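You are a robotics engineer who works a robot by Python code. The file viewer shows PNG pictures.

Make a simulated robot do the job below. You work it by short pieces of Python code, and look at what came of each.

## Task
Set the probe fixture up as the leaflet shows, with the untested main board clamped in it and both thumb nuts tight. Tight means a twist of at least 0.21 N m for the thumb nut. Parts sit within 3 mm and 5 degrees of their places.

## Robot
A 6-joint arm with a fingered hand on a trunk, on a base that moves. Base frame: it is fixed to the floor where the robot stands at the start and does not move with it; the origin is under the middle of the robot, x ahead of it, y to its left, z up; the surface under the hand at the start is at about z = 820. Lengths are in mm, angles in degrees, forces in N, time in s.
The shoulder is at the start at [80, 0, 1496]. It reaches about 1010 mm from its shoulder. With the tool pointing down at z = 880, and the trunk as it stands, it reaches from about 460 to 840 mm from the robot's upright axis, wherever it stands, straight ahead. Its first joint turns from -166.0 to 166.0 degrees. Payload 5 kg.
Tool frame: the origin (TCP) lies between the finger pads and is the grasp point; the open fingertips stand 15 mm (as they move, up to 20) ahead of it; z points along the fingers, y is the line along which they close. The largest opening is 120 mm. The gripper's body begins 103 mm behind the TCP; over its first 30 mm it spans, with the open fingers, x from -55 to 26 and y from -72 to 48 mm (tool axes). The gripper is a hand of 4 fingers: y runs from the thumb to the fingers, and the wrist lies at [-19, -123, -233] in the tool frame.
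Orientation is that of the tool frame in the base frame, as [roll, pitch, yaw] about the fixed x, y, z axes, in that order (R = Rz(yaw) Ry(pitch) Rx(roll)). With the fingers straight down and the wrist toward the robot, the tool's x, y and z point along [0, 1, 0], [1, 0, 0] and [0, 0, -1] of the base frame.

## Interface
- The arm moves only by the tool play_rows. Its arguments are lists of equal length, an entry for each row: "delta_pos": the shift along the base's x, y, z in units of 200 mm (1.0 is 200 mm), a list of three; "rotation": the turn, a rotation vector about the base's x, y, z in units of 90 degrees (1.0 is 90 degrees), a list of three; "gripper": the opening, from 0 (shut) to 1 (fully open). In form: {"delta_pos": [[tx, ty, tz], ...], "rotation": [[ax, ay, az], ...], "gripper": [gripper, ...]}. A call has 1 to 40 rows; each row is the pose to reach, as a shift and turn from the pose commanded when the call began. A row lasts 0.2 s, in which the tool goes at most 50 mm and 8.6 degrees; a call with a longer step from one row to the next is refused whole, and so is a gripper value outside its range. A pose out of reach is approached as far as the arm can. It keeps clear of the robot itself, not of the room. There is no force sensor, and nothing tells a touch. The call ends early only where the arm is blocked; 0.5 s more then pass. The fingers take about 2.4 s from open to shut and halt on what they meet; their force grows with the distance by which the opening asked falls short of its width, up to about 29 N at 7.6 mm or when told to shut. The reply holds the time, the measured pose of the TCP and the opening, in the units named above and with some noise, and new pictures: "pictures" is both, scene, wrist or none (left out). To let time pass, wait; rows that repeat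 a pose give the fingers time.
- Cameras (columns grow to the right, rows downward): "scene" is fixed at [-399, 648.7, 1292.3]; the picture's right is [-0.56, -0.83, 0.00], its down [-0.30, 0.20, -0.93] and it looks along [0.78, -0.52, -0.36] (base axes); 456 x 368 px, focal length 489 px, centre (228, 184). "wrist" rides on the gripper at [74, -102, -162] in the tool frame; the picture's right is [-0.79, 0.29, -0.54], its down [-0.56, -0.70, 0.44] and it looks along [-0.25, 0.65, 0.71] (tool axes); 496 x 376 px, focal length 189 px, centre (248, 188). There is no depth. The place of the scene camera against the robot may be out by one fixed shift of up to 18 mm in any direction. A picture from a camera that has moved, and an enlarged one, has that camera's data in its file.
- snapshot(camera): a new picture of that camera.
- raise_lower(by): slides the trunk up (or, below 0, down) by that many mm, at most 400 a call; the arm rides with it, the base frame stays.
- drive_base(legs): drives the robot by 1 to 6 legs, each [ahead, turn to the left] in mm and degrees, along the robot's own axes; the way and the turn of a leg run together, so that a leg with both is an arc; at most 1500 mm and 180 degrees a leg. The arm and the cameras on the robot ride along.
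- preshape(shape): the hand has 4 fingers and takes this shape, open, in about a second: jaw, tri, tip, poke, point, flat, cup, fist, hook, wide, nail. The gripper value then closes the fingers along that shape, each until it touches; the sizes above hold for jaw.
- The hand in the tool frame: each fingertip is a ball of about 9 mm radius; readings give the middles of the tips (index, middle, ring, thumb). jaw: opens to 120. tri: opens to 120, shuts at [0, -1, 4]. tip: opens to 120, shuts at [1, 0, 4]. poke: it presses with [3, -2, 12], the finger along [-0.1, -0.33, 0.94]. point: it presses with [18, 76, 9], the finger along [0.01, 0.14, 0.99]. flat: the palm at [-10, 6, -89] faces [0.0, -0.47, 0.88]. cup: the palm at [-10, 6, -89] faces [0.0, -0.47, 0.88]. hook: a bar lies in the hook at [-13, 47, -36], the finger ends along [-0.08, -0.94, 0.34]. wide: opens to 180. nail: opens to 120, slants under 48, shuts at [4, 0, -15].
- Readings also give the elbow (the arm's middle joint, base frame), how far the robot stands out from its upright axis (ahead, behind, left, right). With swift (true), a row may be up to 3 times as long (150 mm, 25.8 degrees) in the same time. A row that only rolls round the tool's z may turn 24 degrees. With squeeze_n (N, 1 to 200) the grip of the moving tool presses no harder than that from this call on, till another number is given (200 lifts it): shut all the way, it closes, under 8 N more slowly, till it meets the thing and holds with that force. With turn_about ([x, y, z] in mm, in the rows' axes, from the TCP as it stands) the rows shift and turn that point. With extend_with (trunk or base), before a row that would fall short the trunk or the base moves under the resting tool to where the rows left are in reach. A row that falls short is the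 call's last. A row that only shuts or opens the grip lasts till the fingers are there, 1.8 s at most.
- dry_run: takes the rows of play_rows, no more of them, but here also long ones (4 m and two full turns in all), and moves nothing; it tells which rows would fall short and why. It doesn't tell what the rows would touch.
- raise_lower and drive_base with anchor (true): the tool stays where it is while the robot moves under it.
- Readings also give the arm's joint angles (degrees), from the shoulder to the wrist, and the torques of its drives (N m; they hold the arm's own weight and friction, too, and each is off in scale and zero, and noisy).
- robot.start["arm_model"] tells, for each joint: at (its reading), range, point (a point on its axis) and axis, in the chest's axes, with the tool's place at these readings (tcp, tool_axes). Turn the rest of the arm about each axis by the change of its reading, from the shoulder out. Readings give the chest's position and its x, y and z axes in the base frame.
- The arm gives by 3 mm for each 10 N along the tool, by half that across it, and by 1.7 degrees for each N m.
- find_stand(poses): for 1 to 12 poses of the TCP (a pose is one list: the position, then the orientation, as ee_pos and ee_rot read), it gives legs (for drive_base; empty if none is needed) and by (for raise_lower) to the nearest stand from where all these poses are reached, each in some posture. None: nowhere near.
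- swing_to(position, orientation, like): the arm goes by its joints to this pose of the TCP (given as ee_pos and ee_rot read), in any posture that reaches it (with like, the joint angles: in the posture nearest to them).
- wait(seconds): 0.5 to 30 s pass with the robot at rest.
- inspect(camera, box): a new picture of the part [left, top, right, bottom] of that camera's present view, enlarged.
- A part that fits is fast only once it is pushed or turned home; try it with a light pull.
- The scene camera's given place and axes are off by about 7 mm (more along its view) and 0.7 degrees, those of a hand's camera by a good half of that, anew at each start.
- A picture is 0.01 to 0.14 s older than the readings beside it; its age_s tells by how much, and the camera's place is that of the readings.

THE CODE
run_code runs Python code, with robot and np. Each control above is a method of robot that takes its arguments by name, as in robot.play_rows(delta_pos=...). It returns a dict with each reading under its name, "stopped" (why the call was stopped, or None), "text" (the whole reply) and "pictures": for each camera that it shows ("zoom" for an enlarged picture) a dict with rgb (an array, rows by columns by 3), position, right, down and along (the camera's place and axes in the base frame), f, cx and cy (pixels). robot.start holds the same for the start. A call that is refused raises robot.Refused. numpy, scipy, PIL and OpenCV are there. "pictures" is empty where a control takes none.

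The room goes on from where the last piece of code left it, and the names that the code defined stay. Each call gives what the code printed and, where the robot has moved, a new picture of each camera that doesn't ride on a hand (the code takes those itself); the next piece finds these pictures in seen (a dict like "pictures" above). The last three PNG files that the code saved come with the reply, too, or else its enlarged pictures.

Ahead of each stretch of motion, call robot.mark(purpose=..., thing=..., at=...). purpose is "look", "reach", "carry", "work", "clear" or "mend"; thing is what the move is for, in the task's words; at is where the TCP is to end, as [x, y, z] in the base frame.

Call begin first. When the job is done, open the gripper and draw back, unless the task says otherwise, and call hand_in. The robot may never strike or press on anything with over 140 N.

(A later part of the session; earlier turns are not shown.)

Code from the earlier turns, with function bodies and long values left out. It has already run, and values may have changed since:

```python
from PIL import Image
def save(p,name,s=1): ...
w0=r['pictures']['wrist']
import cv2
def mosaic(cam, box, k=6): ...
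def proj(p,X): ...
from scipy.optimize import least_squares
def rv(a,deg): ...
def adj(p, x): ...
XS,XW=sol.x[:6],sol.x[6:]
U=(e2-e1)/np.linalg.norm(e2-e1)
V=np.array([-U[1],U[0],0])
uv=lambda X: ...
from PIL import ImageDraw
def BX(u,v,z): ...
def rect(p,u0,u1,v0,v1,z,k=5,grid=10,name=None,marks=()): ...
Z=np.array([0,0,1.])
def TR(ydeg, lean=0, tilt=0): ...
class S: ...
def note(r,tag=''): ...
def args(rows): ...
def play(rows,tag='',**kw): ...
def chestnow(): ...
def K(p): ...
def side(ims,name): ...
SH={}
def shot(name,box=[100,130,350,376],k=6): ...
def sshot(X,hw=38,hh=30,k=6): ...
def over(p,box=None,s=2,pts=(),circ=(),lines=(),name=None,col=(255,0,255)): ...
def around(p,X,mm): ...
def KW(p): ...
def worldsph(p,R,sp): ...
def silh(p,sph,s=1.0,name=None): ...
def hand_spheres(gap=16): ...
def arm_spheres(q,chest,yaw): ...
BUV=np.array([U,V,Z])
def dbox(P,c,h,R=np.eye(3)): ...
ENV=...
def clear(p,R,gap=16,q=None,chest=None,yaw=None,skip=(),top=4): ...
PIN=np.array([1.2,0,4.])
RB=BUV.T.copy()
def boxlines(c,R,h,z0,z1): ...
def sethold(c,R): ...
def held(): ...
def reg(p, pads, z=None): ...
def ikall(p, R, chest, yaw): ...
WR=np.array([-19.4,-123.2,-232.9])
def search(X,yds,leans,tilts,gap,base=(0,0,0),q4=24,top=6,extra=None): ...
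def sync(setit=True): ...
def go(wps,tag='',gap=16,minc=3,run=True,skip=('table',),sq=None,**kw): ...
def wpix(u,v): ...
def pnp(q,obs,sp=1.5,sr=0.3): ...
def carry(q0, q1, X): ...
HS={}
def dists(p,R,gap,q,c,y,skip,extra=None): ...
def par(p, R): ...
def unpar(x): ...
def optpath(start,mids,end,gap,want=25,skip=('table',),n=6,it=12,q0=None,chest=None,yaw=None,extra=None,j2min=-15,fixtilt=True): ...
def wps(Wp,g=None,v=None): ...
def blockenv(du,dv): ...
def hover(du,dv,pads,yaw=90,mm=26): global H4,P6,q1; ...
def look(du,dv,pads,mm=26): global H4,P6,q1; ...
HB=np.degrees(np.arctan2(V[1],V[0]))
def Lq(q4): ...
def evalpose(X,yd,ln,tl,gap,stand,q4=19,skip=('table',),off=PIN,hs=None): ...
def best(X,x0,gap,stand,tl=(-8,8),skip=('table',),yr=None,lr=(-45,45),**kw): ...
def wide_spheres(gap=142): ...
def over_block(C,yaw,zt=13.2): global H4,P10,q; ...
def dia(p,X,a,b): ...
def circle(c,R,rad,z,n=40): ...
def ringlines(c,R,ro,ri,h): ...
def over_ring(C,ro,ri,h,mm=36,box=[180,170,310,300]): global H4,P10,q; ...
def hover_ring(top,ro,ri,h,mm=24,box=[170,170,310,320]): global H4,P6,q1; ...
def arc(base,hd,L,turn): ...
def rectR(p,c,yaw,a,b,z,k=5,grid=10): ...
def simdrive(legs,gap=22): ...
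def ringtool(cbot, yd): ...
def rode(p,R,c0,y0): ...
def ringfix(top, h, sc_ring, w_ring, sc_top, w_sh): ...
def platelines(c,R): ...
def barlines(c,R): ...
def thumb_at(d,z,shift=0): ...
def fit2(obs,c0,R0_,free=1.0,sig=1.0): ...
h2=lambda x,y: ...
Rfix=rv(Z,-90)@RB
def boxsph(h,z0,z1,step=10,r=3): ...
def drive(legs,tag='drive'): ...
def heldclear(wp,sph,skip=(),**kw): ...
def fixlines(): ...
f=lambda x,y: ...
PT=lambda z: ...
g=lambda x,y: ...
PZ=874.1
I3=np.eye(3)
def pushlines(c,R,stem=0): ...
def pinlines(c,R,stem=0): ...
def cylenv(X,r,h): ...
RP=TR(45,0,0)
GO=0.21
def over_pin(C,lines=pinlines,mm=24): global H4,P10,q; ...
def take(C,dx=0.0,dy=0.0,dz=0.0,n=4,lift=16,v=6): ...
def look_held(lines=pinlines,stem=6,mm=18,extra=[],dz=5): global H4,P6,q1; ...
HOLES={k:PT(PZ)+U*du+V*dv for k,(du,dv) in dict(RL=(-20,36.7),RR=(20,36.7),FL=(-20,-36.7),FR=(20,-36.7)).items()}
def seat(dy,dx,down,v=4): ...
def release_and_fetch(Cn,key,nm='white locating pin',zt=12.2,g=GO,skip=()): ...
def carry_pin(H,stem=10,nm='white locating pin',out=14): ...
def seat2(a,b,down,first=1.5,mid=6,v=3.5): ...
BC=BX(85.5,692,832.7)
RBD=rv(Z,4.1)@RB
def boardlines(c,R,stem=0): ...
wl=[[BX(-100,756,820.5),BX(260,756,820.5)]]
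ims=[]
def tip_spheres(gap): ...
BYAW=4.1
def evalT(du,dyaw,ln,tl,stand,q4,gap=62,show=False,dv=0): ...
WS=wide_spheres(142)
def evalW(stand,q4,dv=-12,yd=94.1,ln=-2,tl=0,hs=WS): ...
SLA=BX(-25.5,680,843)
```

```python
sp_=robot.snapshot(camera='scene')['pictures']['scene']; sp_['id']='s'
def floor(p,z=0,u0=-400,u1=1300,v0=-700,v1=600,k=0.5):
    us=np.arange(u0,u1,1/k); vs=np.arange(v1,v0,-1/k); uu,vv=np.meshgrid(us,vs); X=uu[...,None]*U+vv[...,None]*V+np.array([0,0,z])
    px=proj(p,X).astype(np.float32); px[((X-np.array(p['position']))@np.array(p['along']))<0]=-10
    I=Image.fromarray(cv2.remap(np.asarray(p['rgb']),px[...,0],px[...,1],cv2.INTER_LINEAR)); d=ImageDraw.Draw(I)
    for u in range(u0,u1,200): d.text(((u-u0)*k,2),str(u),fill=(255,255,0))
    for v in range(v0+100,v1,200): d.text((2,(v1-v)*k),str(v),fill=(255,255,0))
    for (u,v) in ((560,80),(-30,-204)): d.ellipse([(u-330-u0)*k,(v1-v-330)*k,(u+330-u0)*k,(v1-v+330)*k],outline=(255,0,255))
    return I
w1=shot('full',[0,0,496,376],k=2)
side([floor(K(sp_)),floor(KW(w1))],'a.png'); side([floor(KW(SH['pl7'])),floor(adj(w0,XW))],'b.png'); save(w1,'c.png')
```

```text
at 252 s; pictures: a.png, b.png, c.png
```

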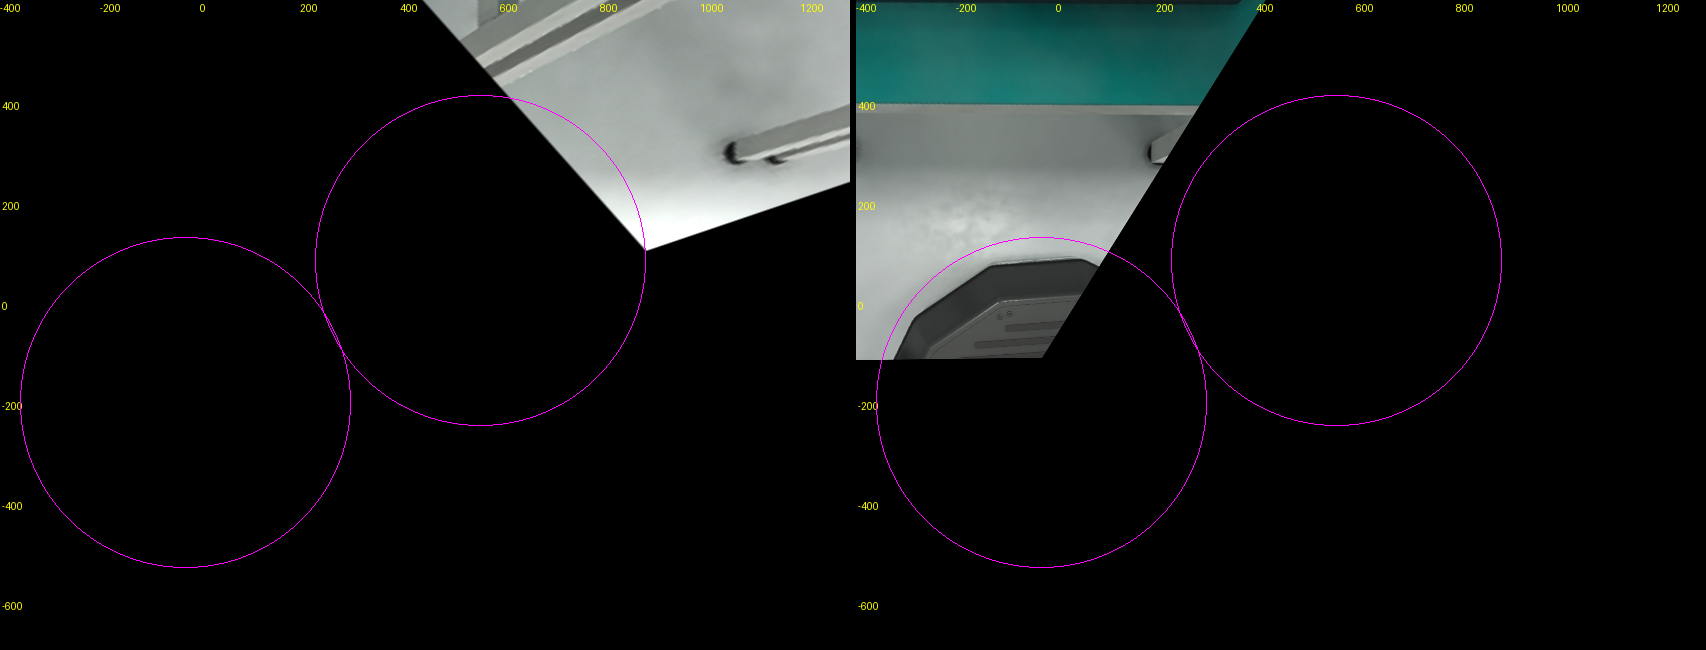

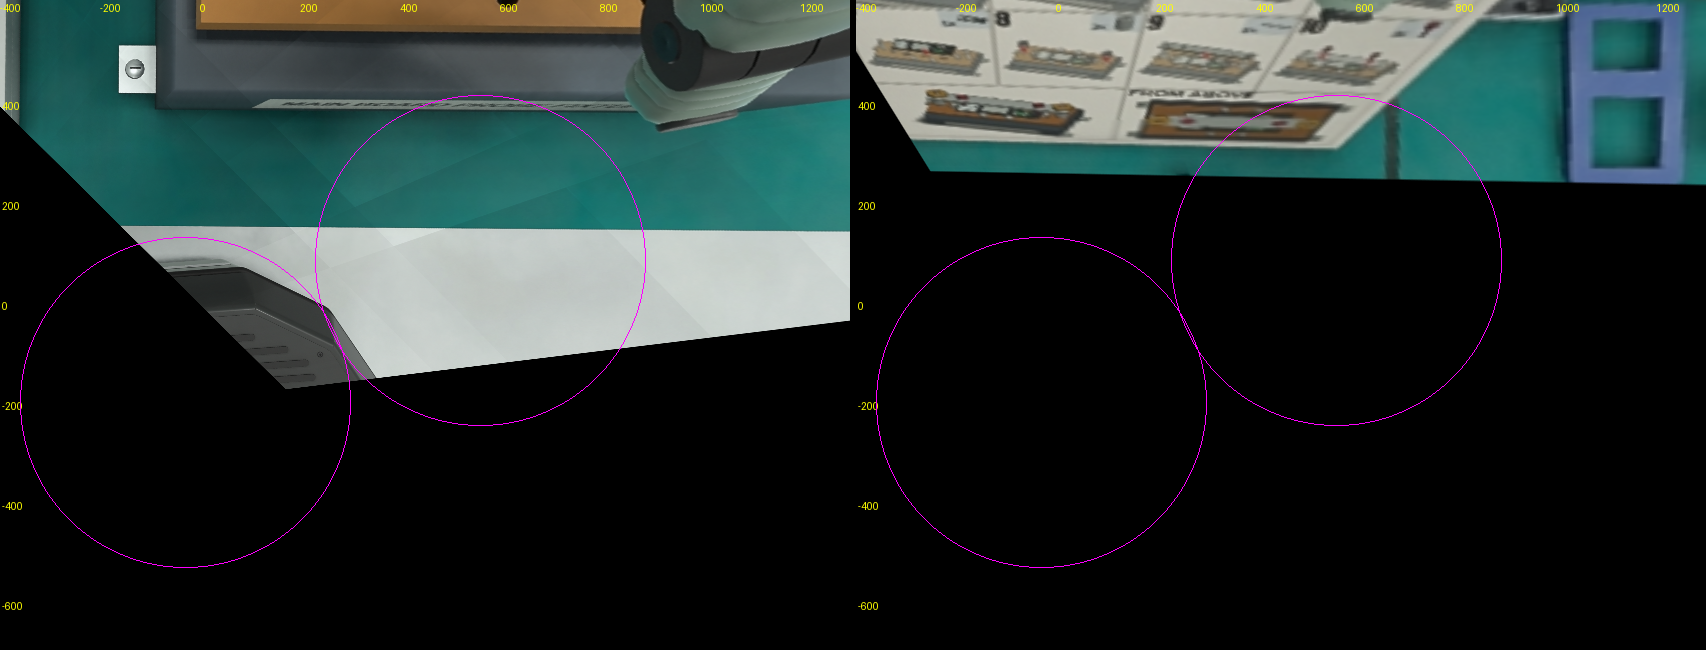

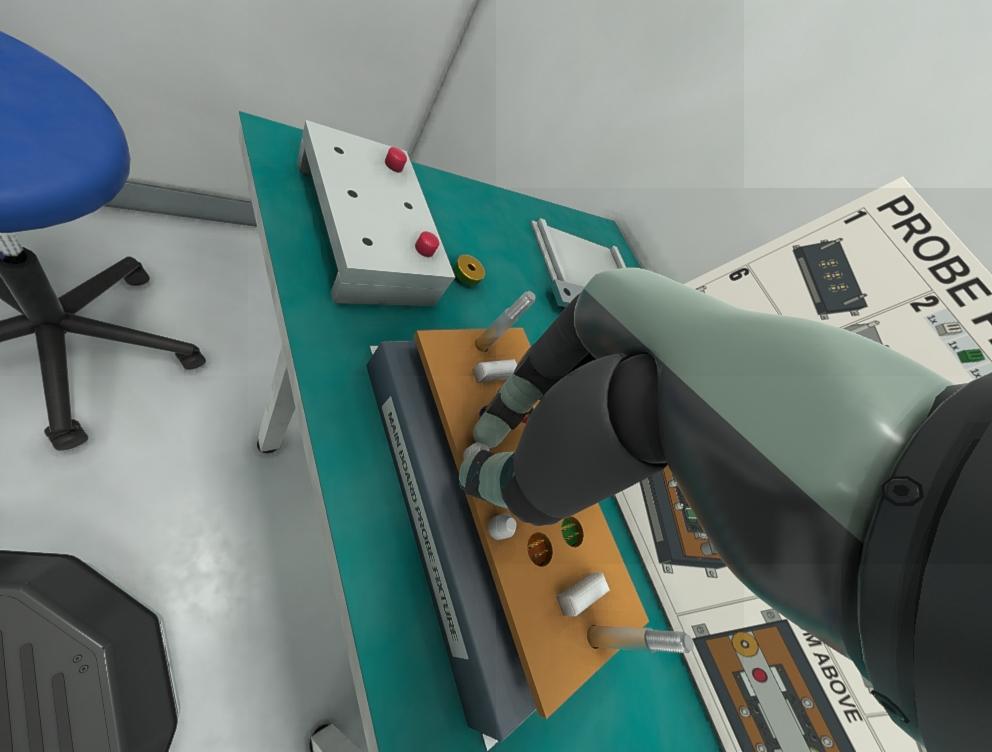

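```python
robot.mark(purpose='clear',thing='white locating pin',at=BX(-70,312,1145).tolist())
play([(S.p-[0,0,0.6],S.R.copy(),0.0),(S.p-[0,0,0.6],S.R.copy(),GO)],'release')
ENV['hFL']=cylenv(HOLES['FL'],6,14)
w=[(S.p+[0,0,35],RP,GO,20),(BX(-115,280,1000),TR(45,-4,-4),0.4,42),(BX(-70,312,1145),TR(42,-14,-14),0.7,42)]
r=go(w,'rise',skip=('table','fplate','hFL'))
Hx=sshot(PT(880),hw=66,hh=38); over(K(Hx),s=1.5,lines=sum([pinlines(HOLES[k],I3) for k in HOLES],[]),name='b.png')
c0,y0=chestnow()
def endof(legs):
    b=np.array([c0[0],c0[1],0]); h=y0; out=[]
    for L,t in legs:
        for f in np.linspace(0,1,20): out.append(uv(arc(b,h,L*f,t*f)[0]))
        b,h=arc(b,h,L,t)
    out=np.array(out); return uv(b),h-HB,min(np.hypot(out[:,0]-uu,out[:,1]-270).min() for uu in (175,215,253,293,1035))
s=least_squares(lambda x:endof([[110,-95],[x[0],0],[x[1],121]])[0][:2]-[572,82],[400,280]); LEG=[[110,-95],[round(s.x[0]),0],[round(s.x[1]),121]]; print(LEG,endof(LEG),endof(LEG[:1]),endof(LEG[:2]))
simdrive(LEG,gap=100)
```

```text
t=253.7 stop=None uvz=[-131.2  273.4  889.3] meas-cmd=[-0.4  0.9 -0.9] rot=[0.2 0.3 0.4] w=26.2 q=[  5.8  -8.  103.7  27.9 -71.  -50. ] chest=[-202.3  -20.2 1535.2]
rise n 11 clear [('hFR', (12.7, 0)), ('base', (22.8, 0)), ('postL', (24.5, 0)), ('blackA', (41.5, 0))] | q [  5.5  -8.5 104.4  26.7 -91.4 -49.3] [ 16.8  -2.2 137.2  32.9 -70.7 -46.7] | every row is in reach
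t=256.4 stop=None uvz=[ -70.6  313.4 1144.4] meas-cmd=[-0.6  1.4 -0.6] rot=[0.  0.7 0.2] w=72.9 q=[ 16.9  -1.5 136.7  33.1 -92.3 -46.5] chest=[-202.3  -20.2 1535.2]
[[110, -95], [410, 0], [302, 121]] (array([571.7,  82.1,   0. ]), np.float64(30.466188355681417), np.float64(336.15648153986086)) (array([  37.1, -129.6,    0. ]), np.float64(-90.53381164431858), np.float64(422.74273990637374)) (array([ 447.1, -133.4,    0. ]), np.float64(-90.53381164431858), np.float64(400.9244080382782))
end stand [571.7  82.1   0. ] 30.5 worst (83.9, 'leaf', np.float64(1.0)) leg dist 336
at 256 s; pictures: scene, b.png
```

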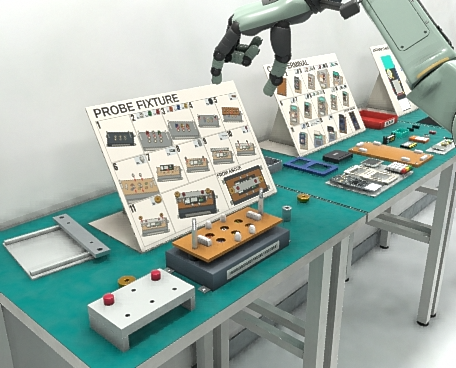

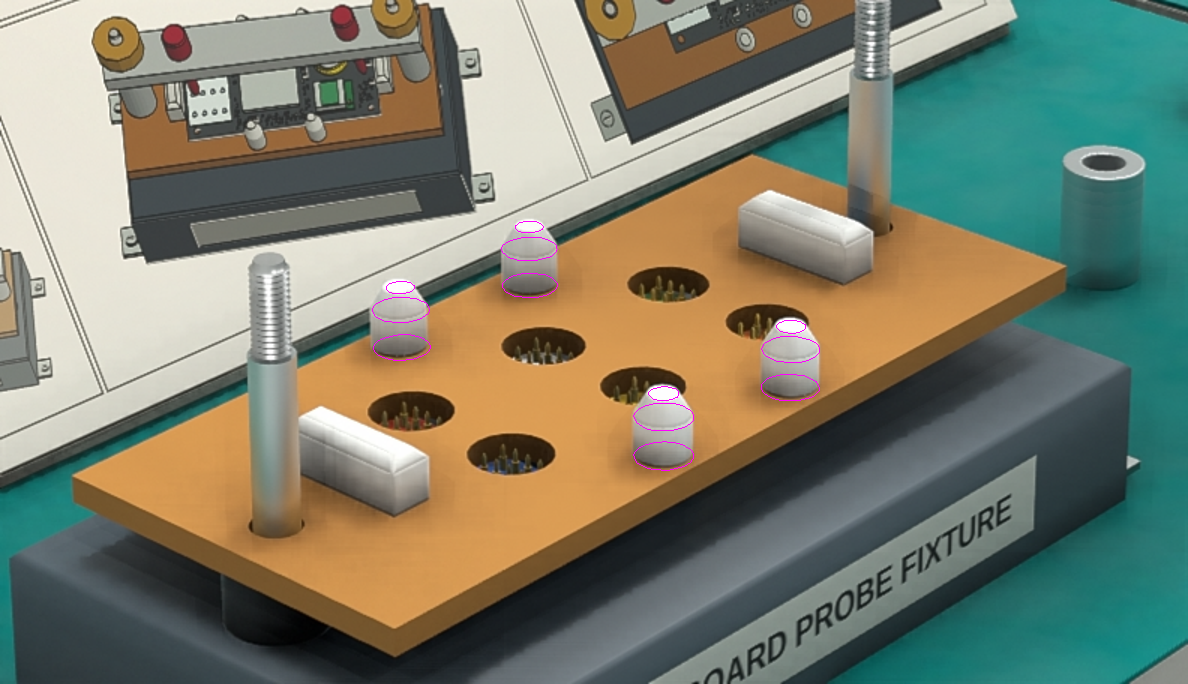

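```python
robot.mark(purpose='reach',thing='main board',at=BC.tolist())
r=drive(LEG[:1])
w1=shot('full',[0,0,496,376],k=2); save(w1,'c.png'); floor(KW(w1),k=0.6).save('a.png')
```

```text
t=261.5 stop=None uvz=[ 553.3 -127.4 1144.1] meas-cmd=[ 2.4  1.3 -0.9] rot=[ 0.2 -0.   0.3] w=84.4 q=[ 16.8  -1.9 136.8  33.  -91.7 -46.8] chest=[-116.6  -66.6 1535.2]
stand [  36.2 -129.3 1535.2] -89.98
at 262 s; pictures: scene, c.png, a.png
```

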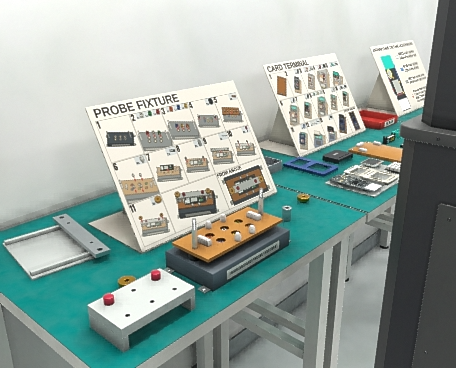

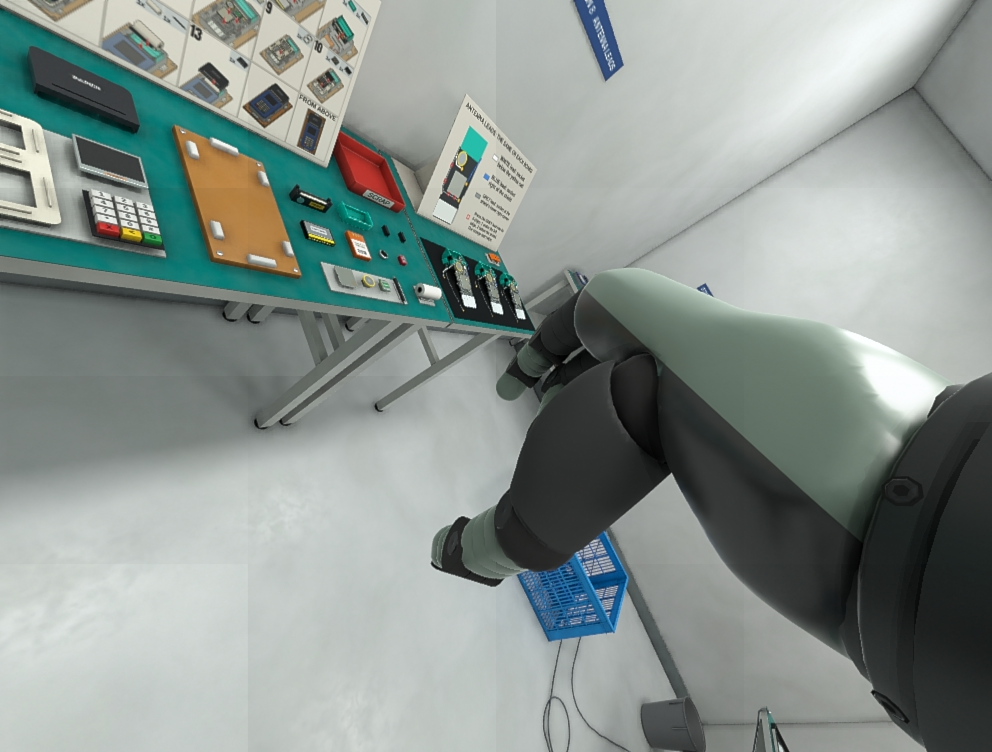

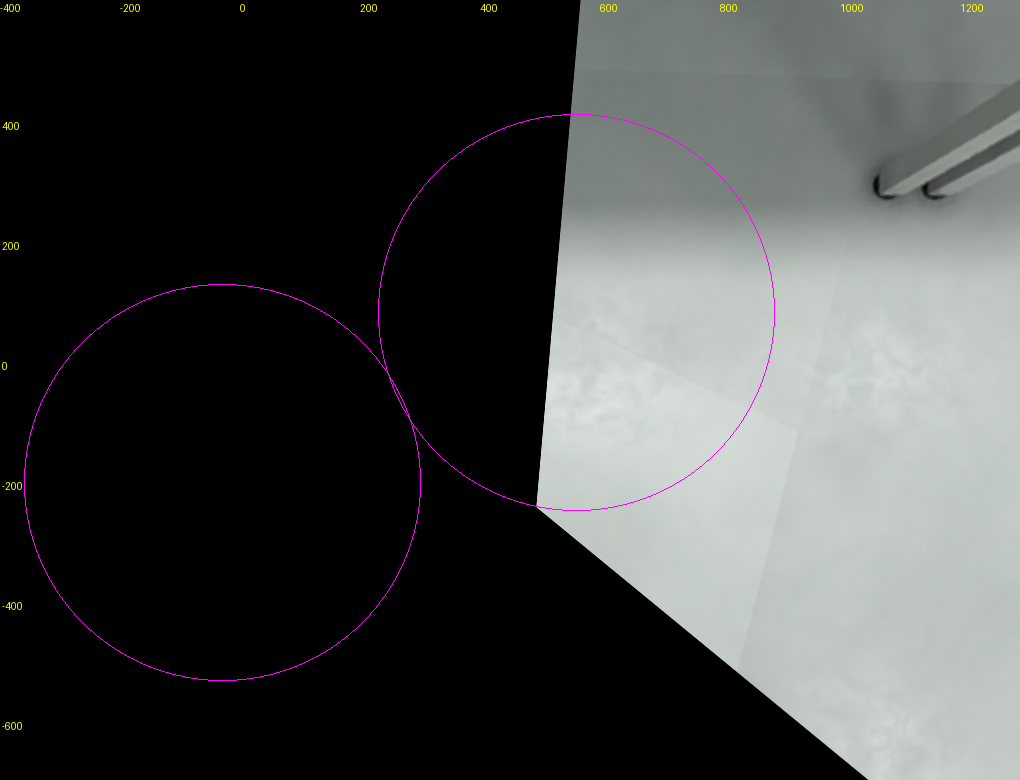

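```python
c0,y0=chestnow()
s=least_squares(lambda x:endof([[x[0],0],[x[1],120]])[0][:2]-[574,82],[400,280]); LEG2=[[round(s.x[0]),0],[round(s.x[1]),120]]; print(LEG2,endof(LEG2))
simdrive(LEG2,gap=100)
r=drive(LEG2); print(par(S.p,S.R))
w1=shot('full',[0,0,496,376],k=3); over(KW(w1),s=0.9,lines=boardlines(BC,RBD)+platelines(PT(PZ),Rfix)[1:2]+[[BX(-216.5,588,1086),BX(202.5,577,1086)]],name='c.png')
```

```text
[[416, 0], [295, 120]] (array([574.1,  82.2,   0. ]), np.float64(30.0232411587291), np.float64(338.0861012126517))
end stand [574.1  82.2   0. ] 30.0 worst (86.7, 'leaf', np.float64(1.0)) leg dist 338
t=270.0 stop=None uvz=[ 332.4  537.3 1144.3] meas-cmd=[ 0.1  1.4 -1.4] rot=[-0.4  0.3  0.3] w=84.4 q=[ 16.8  -1.9 136.8  33.  -91.7 -46.9] chest=[ 223.6 -542.4 1535.9]
time_s: 270.0
ee_pos: [602.0, -191.7, 1144.3]
ee_rot: [166.4, 13.8, 170.8]
gripper_width: 84.4
shape: tip
fingertips: [[-0.1, 51.3, 5.5], [-11.7, -4.2, -56.9], [-33.3, -8.6, -66.2], [-0.4, -52.2, 2.2]]
joint angles: [16.8, -1.9, 0.0, 136.8, 33.0, -91.7, -46.9]
joint torques: [-0.41, 8.52, 0.08, 8.95, 0.77, 1.62, 0.03]
elbow: [301.1, -479.6, 1126.2]
trunk travel left (down, up): [-815.0, 25.0]
robot x, y, heading: [219.3, -539.5, 42.8]
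stands out: [570.0, 296.0, 338.0, 338.0]
chest position: [223.6, -542.4, 1535.9]
chest axes: [[0.7329, 0.6804, -0.0005], [-0.6804, 0.7329, -0.0002], [0.0002, 0.0005, 1.0]]
cut short: leg 2
stand [ 580.5   84.9 1535.9] 28.79
[ 332.3  535.9 1145.7   66.3  -14.   -14. ]
at 270 s; pictures: scene, c.png
```

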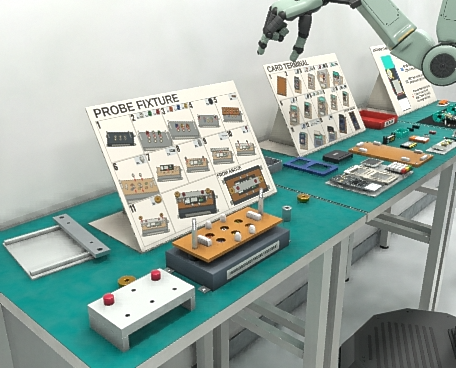

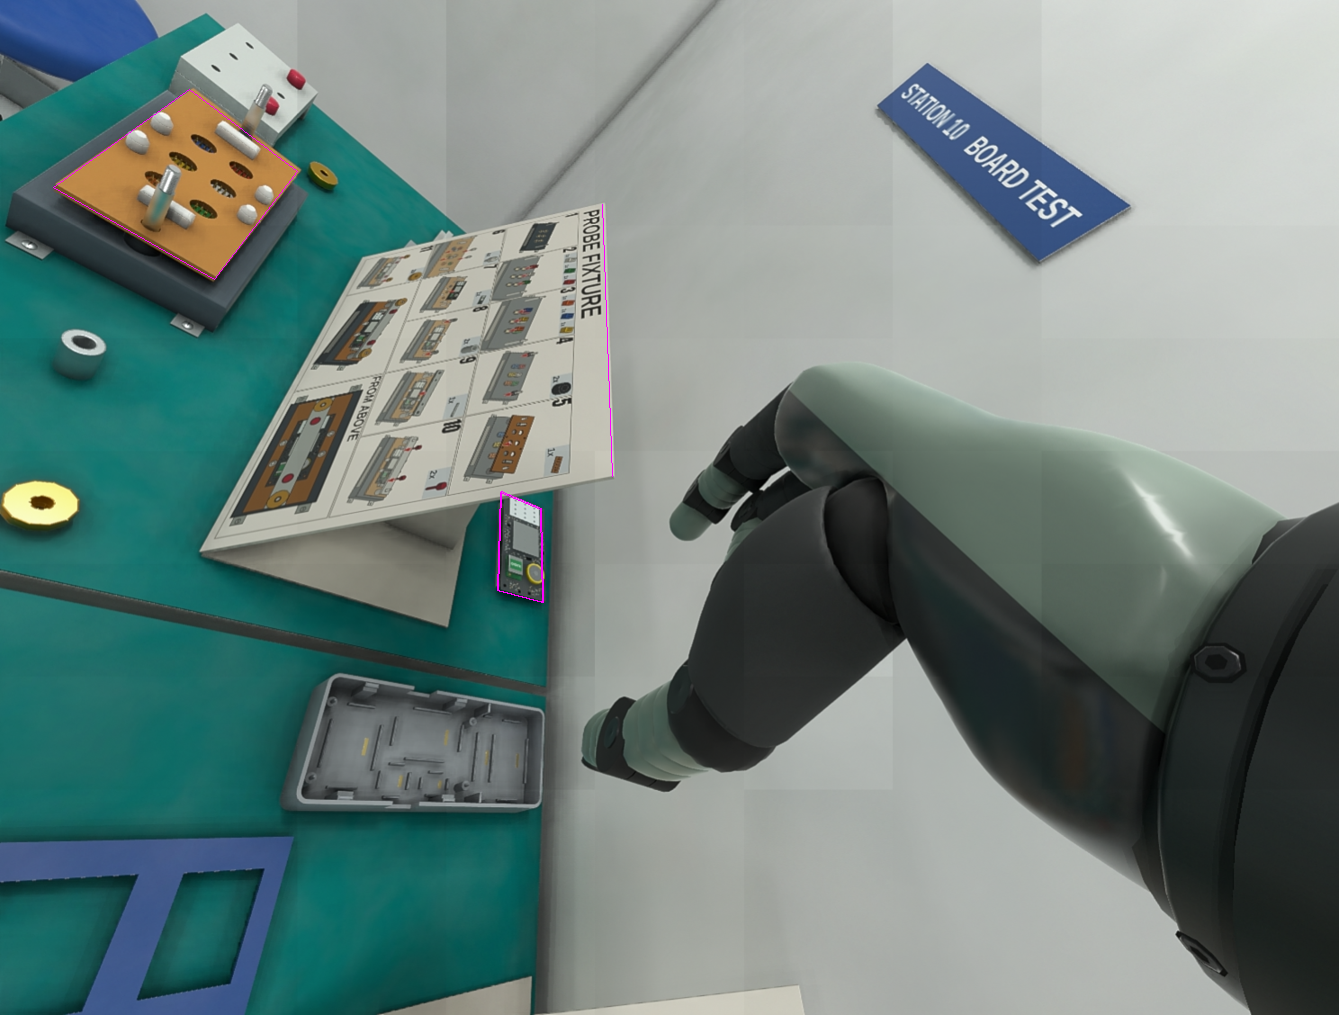

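```python
print(r['text'][:300]); print({k:v for k,v in r.items() if k not in('pictures','text','fingertips')})
z=mosaic('scene',[280,230,456,368],k=5); z['id']='s'
c,y=chestnow(); bx=np.array([c[0],c[1],0])
over(K(z),s=1,lines=[[BX(293,270,0),BX(293,270,800)],[BX(253,270,0),BX(253,270,800)],circle(bx,I3,338,150,80)],name='a.png')
```

```text
time_s: 270.0
ee_pos: [602.0, -191.7, 1144.3]
ee_rot: [166.4, 13.8, 170.8]
gripper_width: 84.4
shape: tip
fingertips: [[-0.1, 51.3, 5.5], [-11.7, -4.2, -56.9], [-33.3, -8.6, -66.2], [-0.4, -52.2, 2.2]]
joint angles: [16.8, -1.9, 0.0, 136.8, 33.0, -91.7, -46.9]
joint torques: [-0.41, 8.52, 0.08, 8.95
{'stopped': None, 'time_s': 270.0, 'ee_pos': [602.0, -191.7, 1144.3], 'ee_rot': [166.4, 13.8, 170.8], 'gripper_width': 84.4, 'shape': 'tip', 'joint angles': [16.8, -1.9, 0.0, 136.8, 33.0, -91.7, -46.9], 'joint torques': [-0.41, 8.52, 0.08, 8.95, 0.77, 1.62, 0.03], 'elbow': [301.1, -479.6, 1126.2], 'trunk travel left (down, up)': [-815.0, 25.0], 'robot x, y, heading': [219.3, -539.5, 42.8], 'stands out': [570.0, 296.0, 338.0, 338.0], 'chest position': [223.6, -542.4, 1535.9], 'chest axes': [[0.7329, 0.6804, -0.0005], [-0.6804, 0.7329, -0.0002], [0.0002, 0.0005, 1.0]], 'cut short': 'leg 2'}
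at 270 s; pictures: a.png
```

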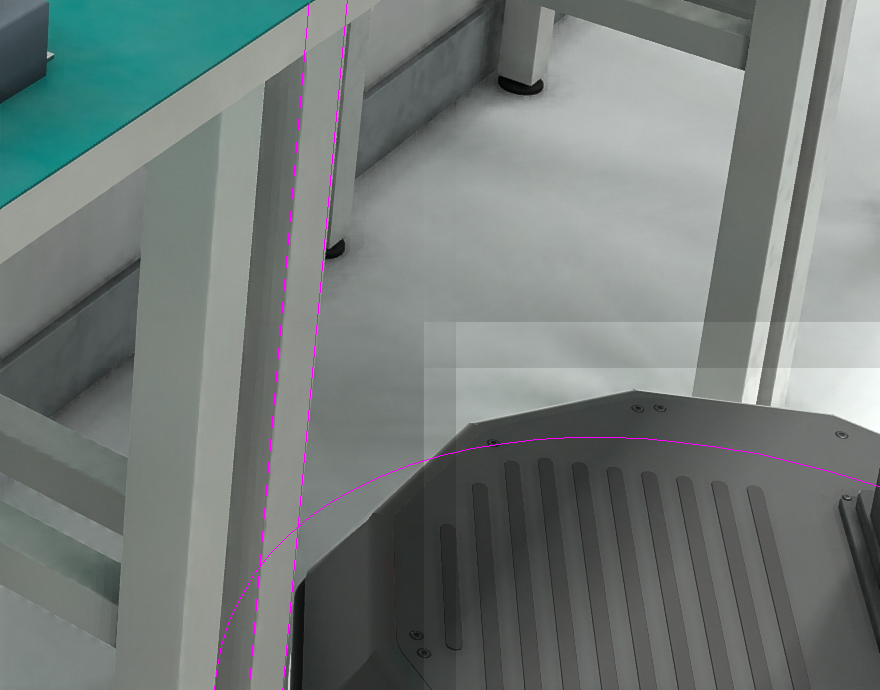

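```python
c,y=chestnow(); st=(uv(c)[0],uv(c)[1],y-HB)
for q4 in (19,24,30):
    for ln in (-2,):
        e=evalW(st,q4,ln=ln); print(q4,e[1],None if e[2] is None else round(e[2]),e[3])
_hs0=hand_spheres
MODE=['tip']
def hand_spheres(gap=16): return _hs0(gap) if MODE[0]=='tip' else wide_spheres(gap)
MODE[0]='wide'; HS.clear()
RW=TR(94.1,-2,0); GW=BC+RBD@np.array([0,-12,-0.8])
ch2=c+[0,0,1455-c[2]]; start=par(S.p+[0,0,1455-c[2]],S.R); end=par(GW+[0,0,30],RW)
ENV['board']=lambda P:dbox(P,np.array([85.5,692,827]),np.array([65,30,6]),rv(Z,4.1))
mids=[[300,620,1030,80,-10,-10],[210,672,960,90,-5,-5],[120,680,905,94,-2,-1]]
Wb=optpath(start,mids,end,146,want=28,chest=ch2,skip=('table','board'),fixtilt=False,it=8)
```

```text
19 [ -2.7  49.9  19.   39.4 -55.3 -82.4] 1457 [(11.6, 'sleeveA'), (15.7, 'wall'), (29.4, 'leaf'), (31.4, 'foot')]
24 [ -2.7  48.   24.   38.1 -57.7 -80.1] 1451 [(11.6, 'sleeveA'), (14.8, 'wall'), (27.8, 'leaf'), (31.4, 'foot')]
30 [ -2.7  45.9  30.   36.7 -60.9 -77.3] 1441 [(11.6, 'sleeveA'), (13.9, 'wall'), (26.8, 'leaf'), (31.4, 'foot')]
min clear 13.0
[[332, 536, 1065, 66, -14, -14], [298, 606, 1007, 69, -11, -14], [225, 666, 956, 74, -9, -13], [158, 677, 896, 82, -15, -15], [86, 680, 862, 94, -2, 0]]
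at 270 s; pictures: none, as the robot has not moved
```

```python
def trunk(by):
    c0,_=chestnow(); r=robot.raise_lower(by=by); S.last=r; c1,_=chestnow(); S.p=S.p+[0,0,c1[2]-c0[2]]; note(r,'trunk'); return r
robot.mark(purpose='reach',thing='main board',at=GW.tolist())
r=trunk(-86)
r=robot.preshape(shape='wide'); S.g=1.0; note(r,'wide'); print(r['fingertips'])
H1=sshot(S.p+[0,0,50],hw=57,hh=57,k=5)
silh(K(H1),worldsph(S.p,S.R,wide_spheres(180)),s=1.6,name='a.png')
```

```text
t=271.6 stop=None uvz=[ 332.7  536.  1058.5] meas-cmd=[0.4 0.1 0.2] rot=[-0.4  0.3  0.3] w=84.4 q=[ 16.9  -1.8 136.9  33.  -91.8 -46.8] chest=[ 223.3 -542.9 1448.5]
t=272.5 stop=None uvz=[ 331.8  535.6 1057.6] meas-cmd=[-0.6 -0.3 -0.7] rot=[-0.4  0.3  0.3] w=178.7 q=[ 16.9  -1.8 136.8  33.1 -91.7 -46.9] chest=[ 223.4 -542.8 1448.5]
[[6.6, 96.8, -18.0], [-15.5, 91.7, -15.1], [-35.5, 91.1, -17.1], [-0.6, -99.5, -17.7]]
at 273 s; pictures: scene, a.png
```

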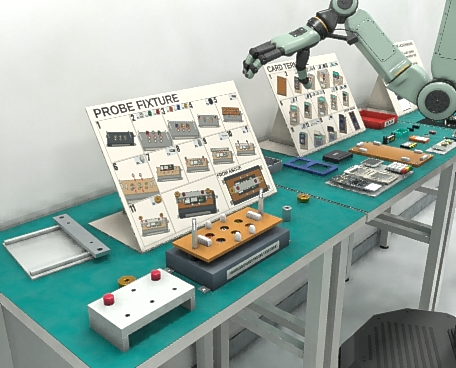

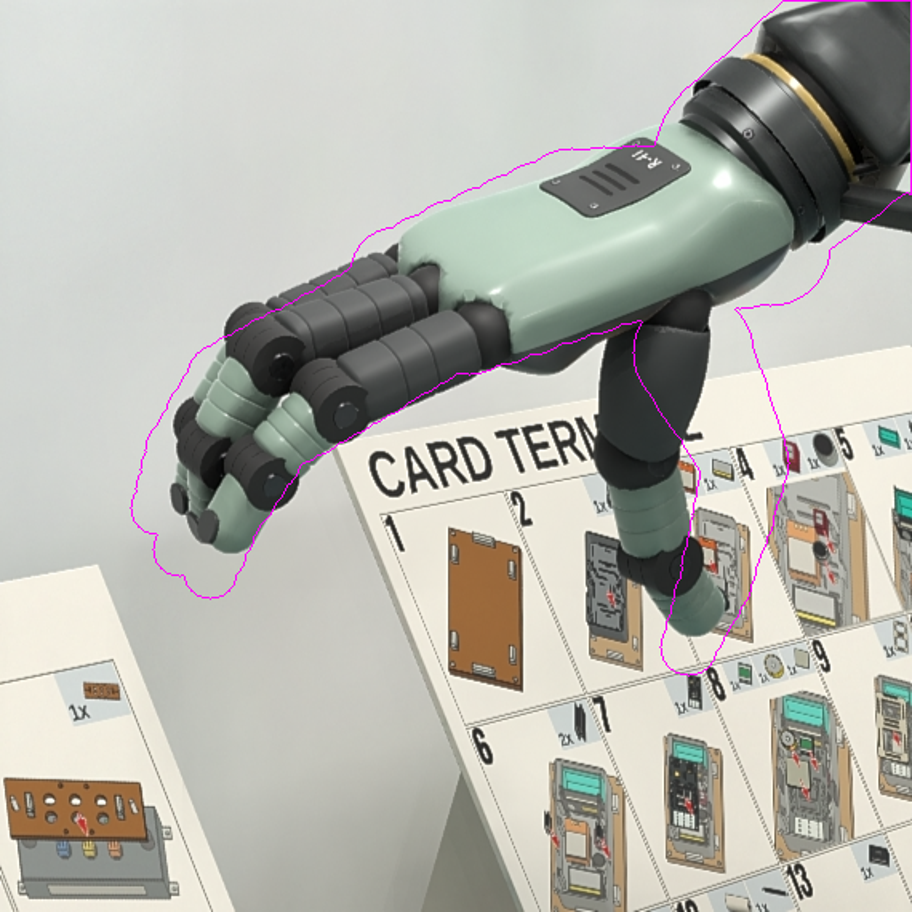

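```python
GWO=0.80
Wb2=[Wb[1],Wb[2],[155,678,902,84,-11,-10],[86.4,680,865,94.1,-2,0]]
w=[unpar(x)+(GWO,v) for x,v in zip(Wb2,(35,32,28,18))]
robot.mark(purpose='reach',thing='main board',at=GW.tolist())
_c=clear
r=go(w,'toBoard',gap=146,skip=('table','board'))
if r:
    print(r['fingertips']); T=np.array(S.last['fingertips'])@S.R.T+S.p; print([uv(t) for t in T])
    P1=shot('b1',[80,60,400,376],k=4); q=KW(P1); over(q,s=1,lines=boardlines(BC,RBD),circ=[(t,9.5) for t in T],name='a.png')
```

```text
toBoard n 17 clear [('wall', (12.7, 16)), ('sleeveA', (15.9, 16)), ('leaf', (24.2, 14)), ('tray', (38.8, 10))] | q [ -2.7  -2.   39.7  32.9 -91.2 -72.7] [ 16.7  43.3 136.8  36.5 -66.6 -46.8] | every row is in reach
t=276.4 stop=None uvz=[ 86.  680.5 864.1] meas-cmd=[-0.4  0.5 -0.9] rot=[-0.1  0.2  0.3] w=144.1 q=[ -2.6  44.   38.   34.7 -66.3 -73.4] chest=[ 223.1 -543.1 1448.5]
[[7.7, 79.7, -4.0], [-13.7, 81.1, -1.1], [-36.7, 82.2, -6.7], [0.2, -81.9, -5.3]]
[array([  7.5, 666.5, 868.7]), array([  4.5, 687.8, 866.6]), array([  1.8, 710.5, 873. ]), array([168.1, 685.5, 870.3])]
at 276 s; pictures: scene, a.png
```

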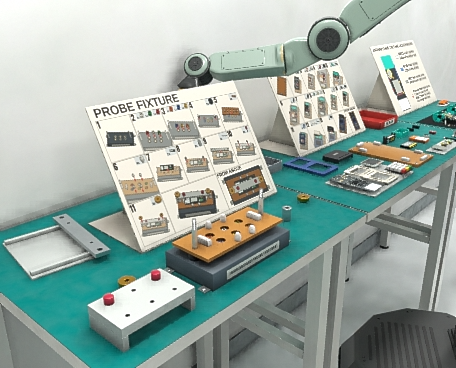

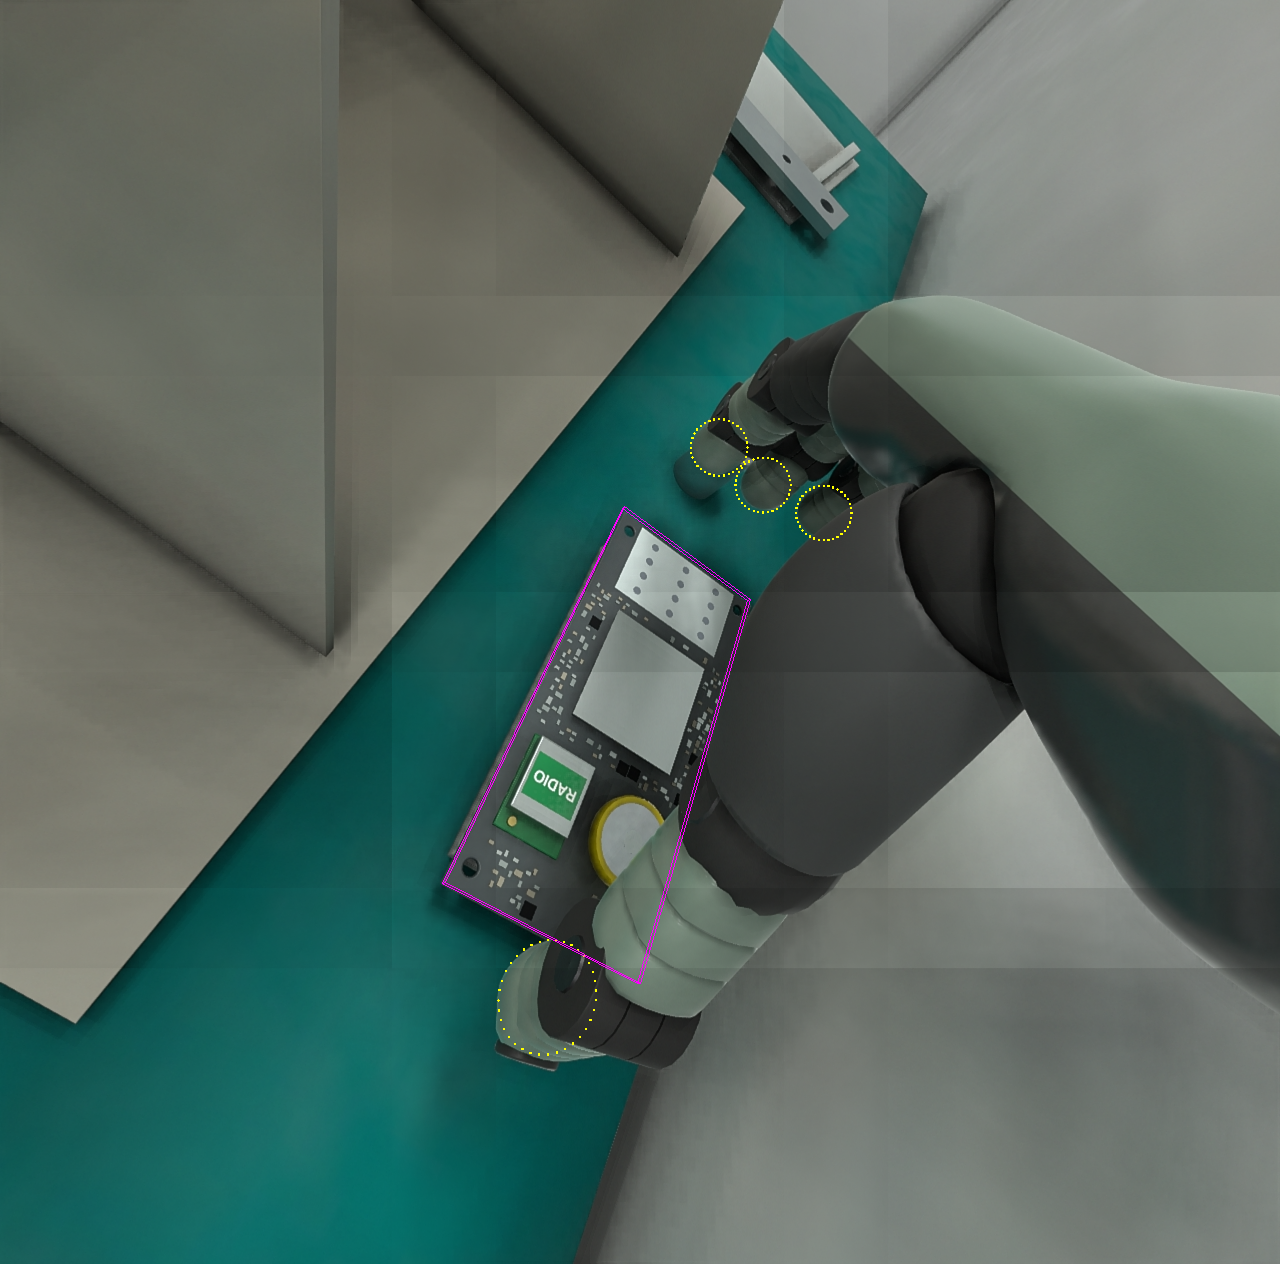

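```python
RW=TR(94.1,-1,-0.7)
Tc=np.array([[7.9,72.5,1.7],[-13.9,72.5,3.2],[-36.2,73,-2],[0,-73.5,-0.1]])
pz=830.9-(RW@Tc[1])[2]; pg=GW.copy(); pg[2]=pz; pg=pg+RW@np.array([0,0.4,0])
print([uv(pg+RW@t) for t in Tc])
r=go([(pg+[0,0,14],RW,0.775,9),(pg+[0,0,3],RW,0.765,6),(pg,RW,0.765,3)],'downBoard',gap=140,skip=('table','board'),blend=0.4)
if r:
    print(r['fingertips']); T=np.array(S.last['fingertips'])@S.R.T+S.p; print([uv(t) for t in T])
    P1=shot('b2',[170,120,330,340],k=6); q=KW(P1); over(q,s=1,lines=boardlines(BC,RBD),circ=[(t,9) for t in T[:3]]+[(T[3],10)],name='a.png')
```

```text
[array([ 14.2, 667. , 832. ]), array([ 12.6, 688.7, 830.9]), array([ 10.6, 710.8, 836.5]), array([159.3, 685.3, 832.2])]
downBoard n 7 clear [('wall', (9.9, 2)), ('sleeveA', (12.6, 6)), ('leaf', (29.8, 0)), ('foot', (31.9, 6))] | q [ -2.7  43.7  21.   35.  -66.  -81.3] [ -2.3  49.6  38.4  39.6 -57.6 -73.3] | every row is in reach
t=278.1 stop=None uvz=[ 86.8 680.4 832. ] meas-cmd=[ 0.8  0.4 -1. ] rot=[-0.3  0.2  0.4] w=138.4 q=[ -2.3  52.5  14.7  40.9 -55.4 -84. ] chest=[ 223.4 -542.7 1448.5]
[[7.8, 77.1, -0.7], [-14.2, 77.9, 0.1], [-35.8, 79.2, -4.9], [-0.3, -77.5, -3.0]]
[array([  9.6, 666.7, 834.5]), array([  7.2, 688.6, 834.1]), array([  4.5, 709.9, 839.5]), array([163.3, 685.8, 835. ])]
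at 278 s; pictures: scene, a.png
```

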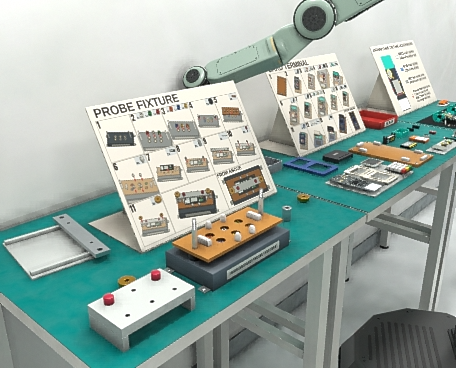

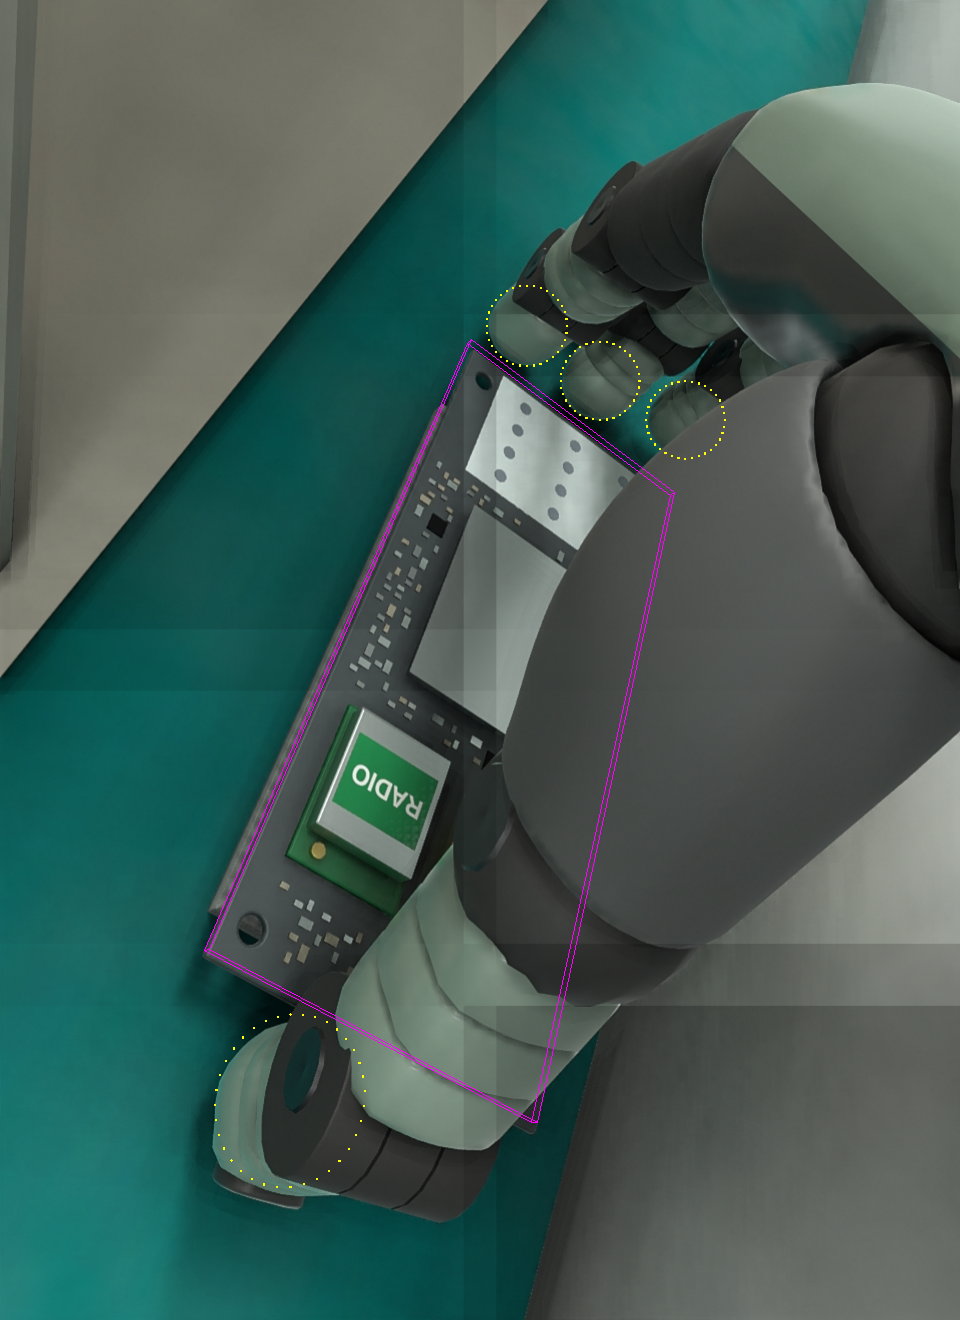

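```python
p1=S.p+BX(0.7,-0.7,-0.9)
print(robot.dry_run(**args([(p1,S.R,0.765)]))['text'].split('\n')[0])
r=play([(p1,S.R.copy(),0.765),(p1,S.R.copy(),0.0)],'closeBoard',squeeze_n=12)
print(r['fingertips']); T=np.array(S.last['fingertips'])@S.R.T+S.p; print([uv(t) for t in T])
P1=shot('b3',[170,120,330,340],k=6); q=KW(P1); over(q,s=1,lines=boardlines(BC,RBD),circ=[(t,9) for t in T[:3]]+[(T[3],10)],name='a.png')
```

```text
every row is in reach
t=279.4 stop=None uvz=[ 85.3 679.3 833.3] meas-cmd=[-1.3 -0.1  1.2] rot=[0.1 0.3 0.4] w=126.1 q=[ -2.2  51.8  16.1  41.1 -56.  -83.9] chest=[ 223.1 -542.9 1448.5]
[[7.9, 71.6, 2.2], [-13.5, 69.1, 4.3], [-35.9, 67.0, 0.0], [1.2, -75.7, -0.9]]
[array([ 15.8, 666.3, 830.6]), array([ 16.7, 687.9, 828.9]), array([ 17.3, 710.3, 833.5]), array([162.3, 683.5, 832. ])]
at 279 s; pictures: scene, a.png
```

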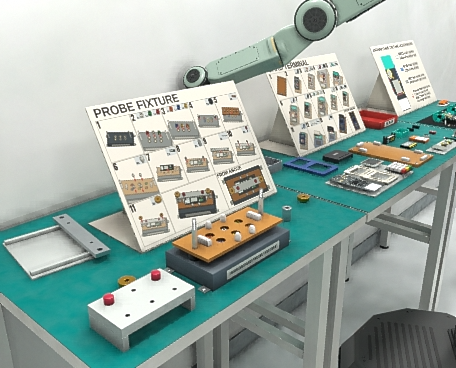

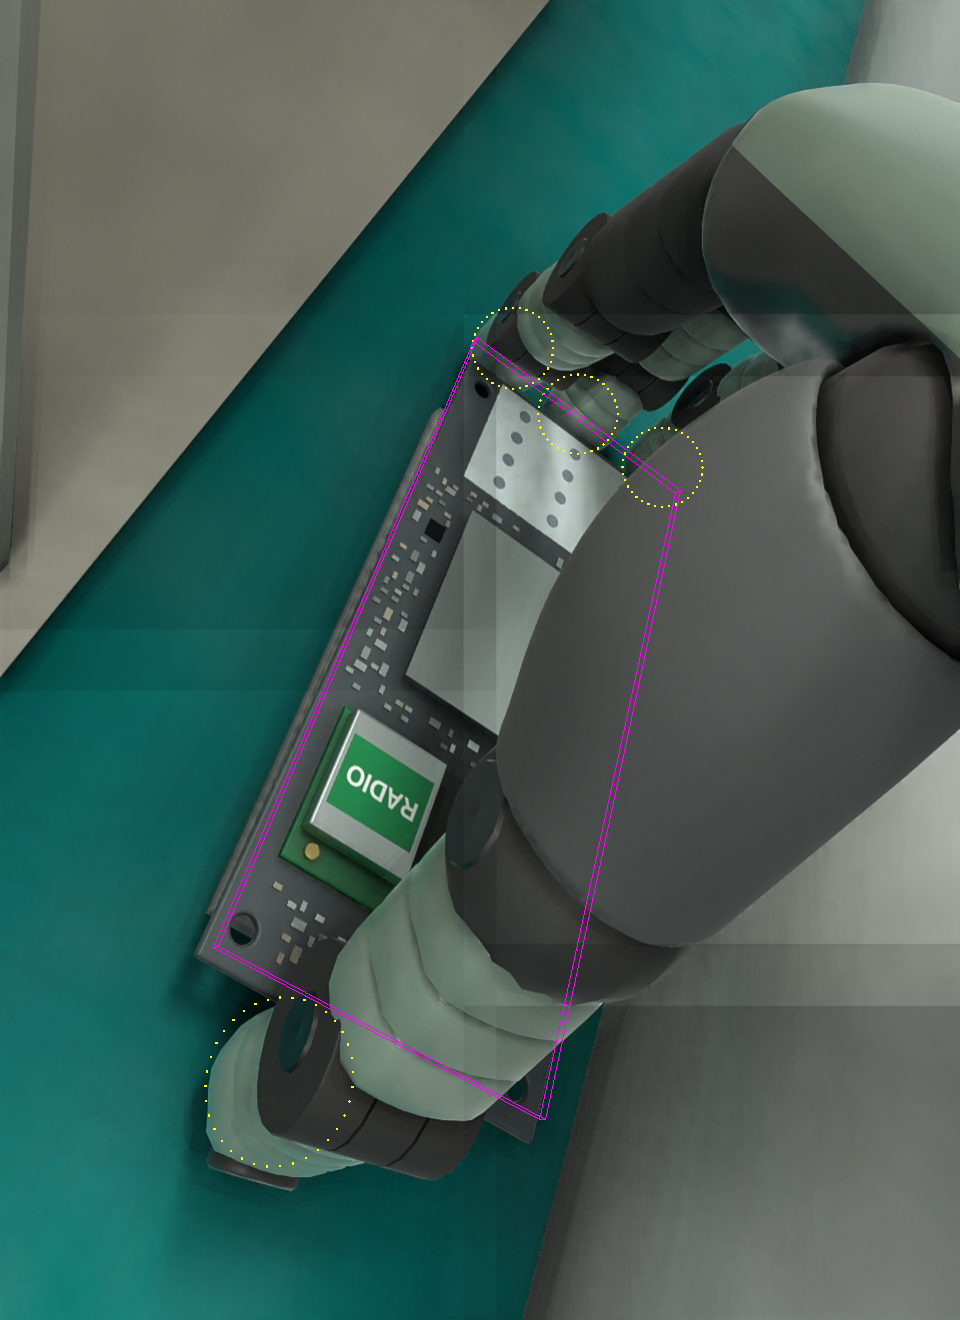

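```python
sethold(BC+RBD@np.array([2.5,0,0]),RBD)
robot.mark(purpose='carry',thing='main board',at=(S.p+[0,0,20]).tolist())
r=go([(S.p+[0,0,6],None,0,3),(S.p+[0,0,20],None,0,7)],'liftBoard',gap=130,skip=('table','board'),blend=0.3)
print(r['fingertips']); T=np.array(S.last['fingertips'])@S.R.T+S.p; c,R=held()
P1=shot('b4',[170,120,330,340],k=6); q=KW(P1); over(q,s=1,lines=boardlines(c,R),circ=[(t,9) for t in T[:3]]+[(T[3],10)],name='a.png')
```

```text
liftBoard n 5 clear [('wall', (10.0, 4)), ('sleeveA', (18.1, 0)), ('leaf', (31.4, 0)), ('foot', (31.9, 0))] | q [ -2.3  45.2  23.3  36.9 -63.8 -80.4] [ -2.3  48.5  33.3  39.1 -58.5 -75.7] | every row is in reach
t=280.9 stop=None uvz=[ 86.9 679.4 851.4] meas-cmd=[ 0.2  0.1 -0.7] rot=[-0.2  0.3  0.5] w=104.4 q=[ -2.3  46.1  31.3  37.1 -63.4 -76.6] chest=[ 223.2 -543.  1448.5]
[[7.8, 50.5, 5.6], [-14.3, 56.2, 5.2], [-34.1, 66.3, 0.7], [0.1, -48.7, 7.1]]
at 284 s; pictures: scene, a.png
```

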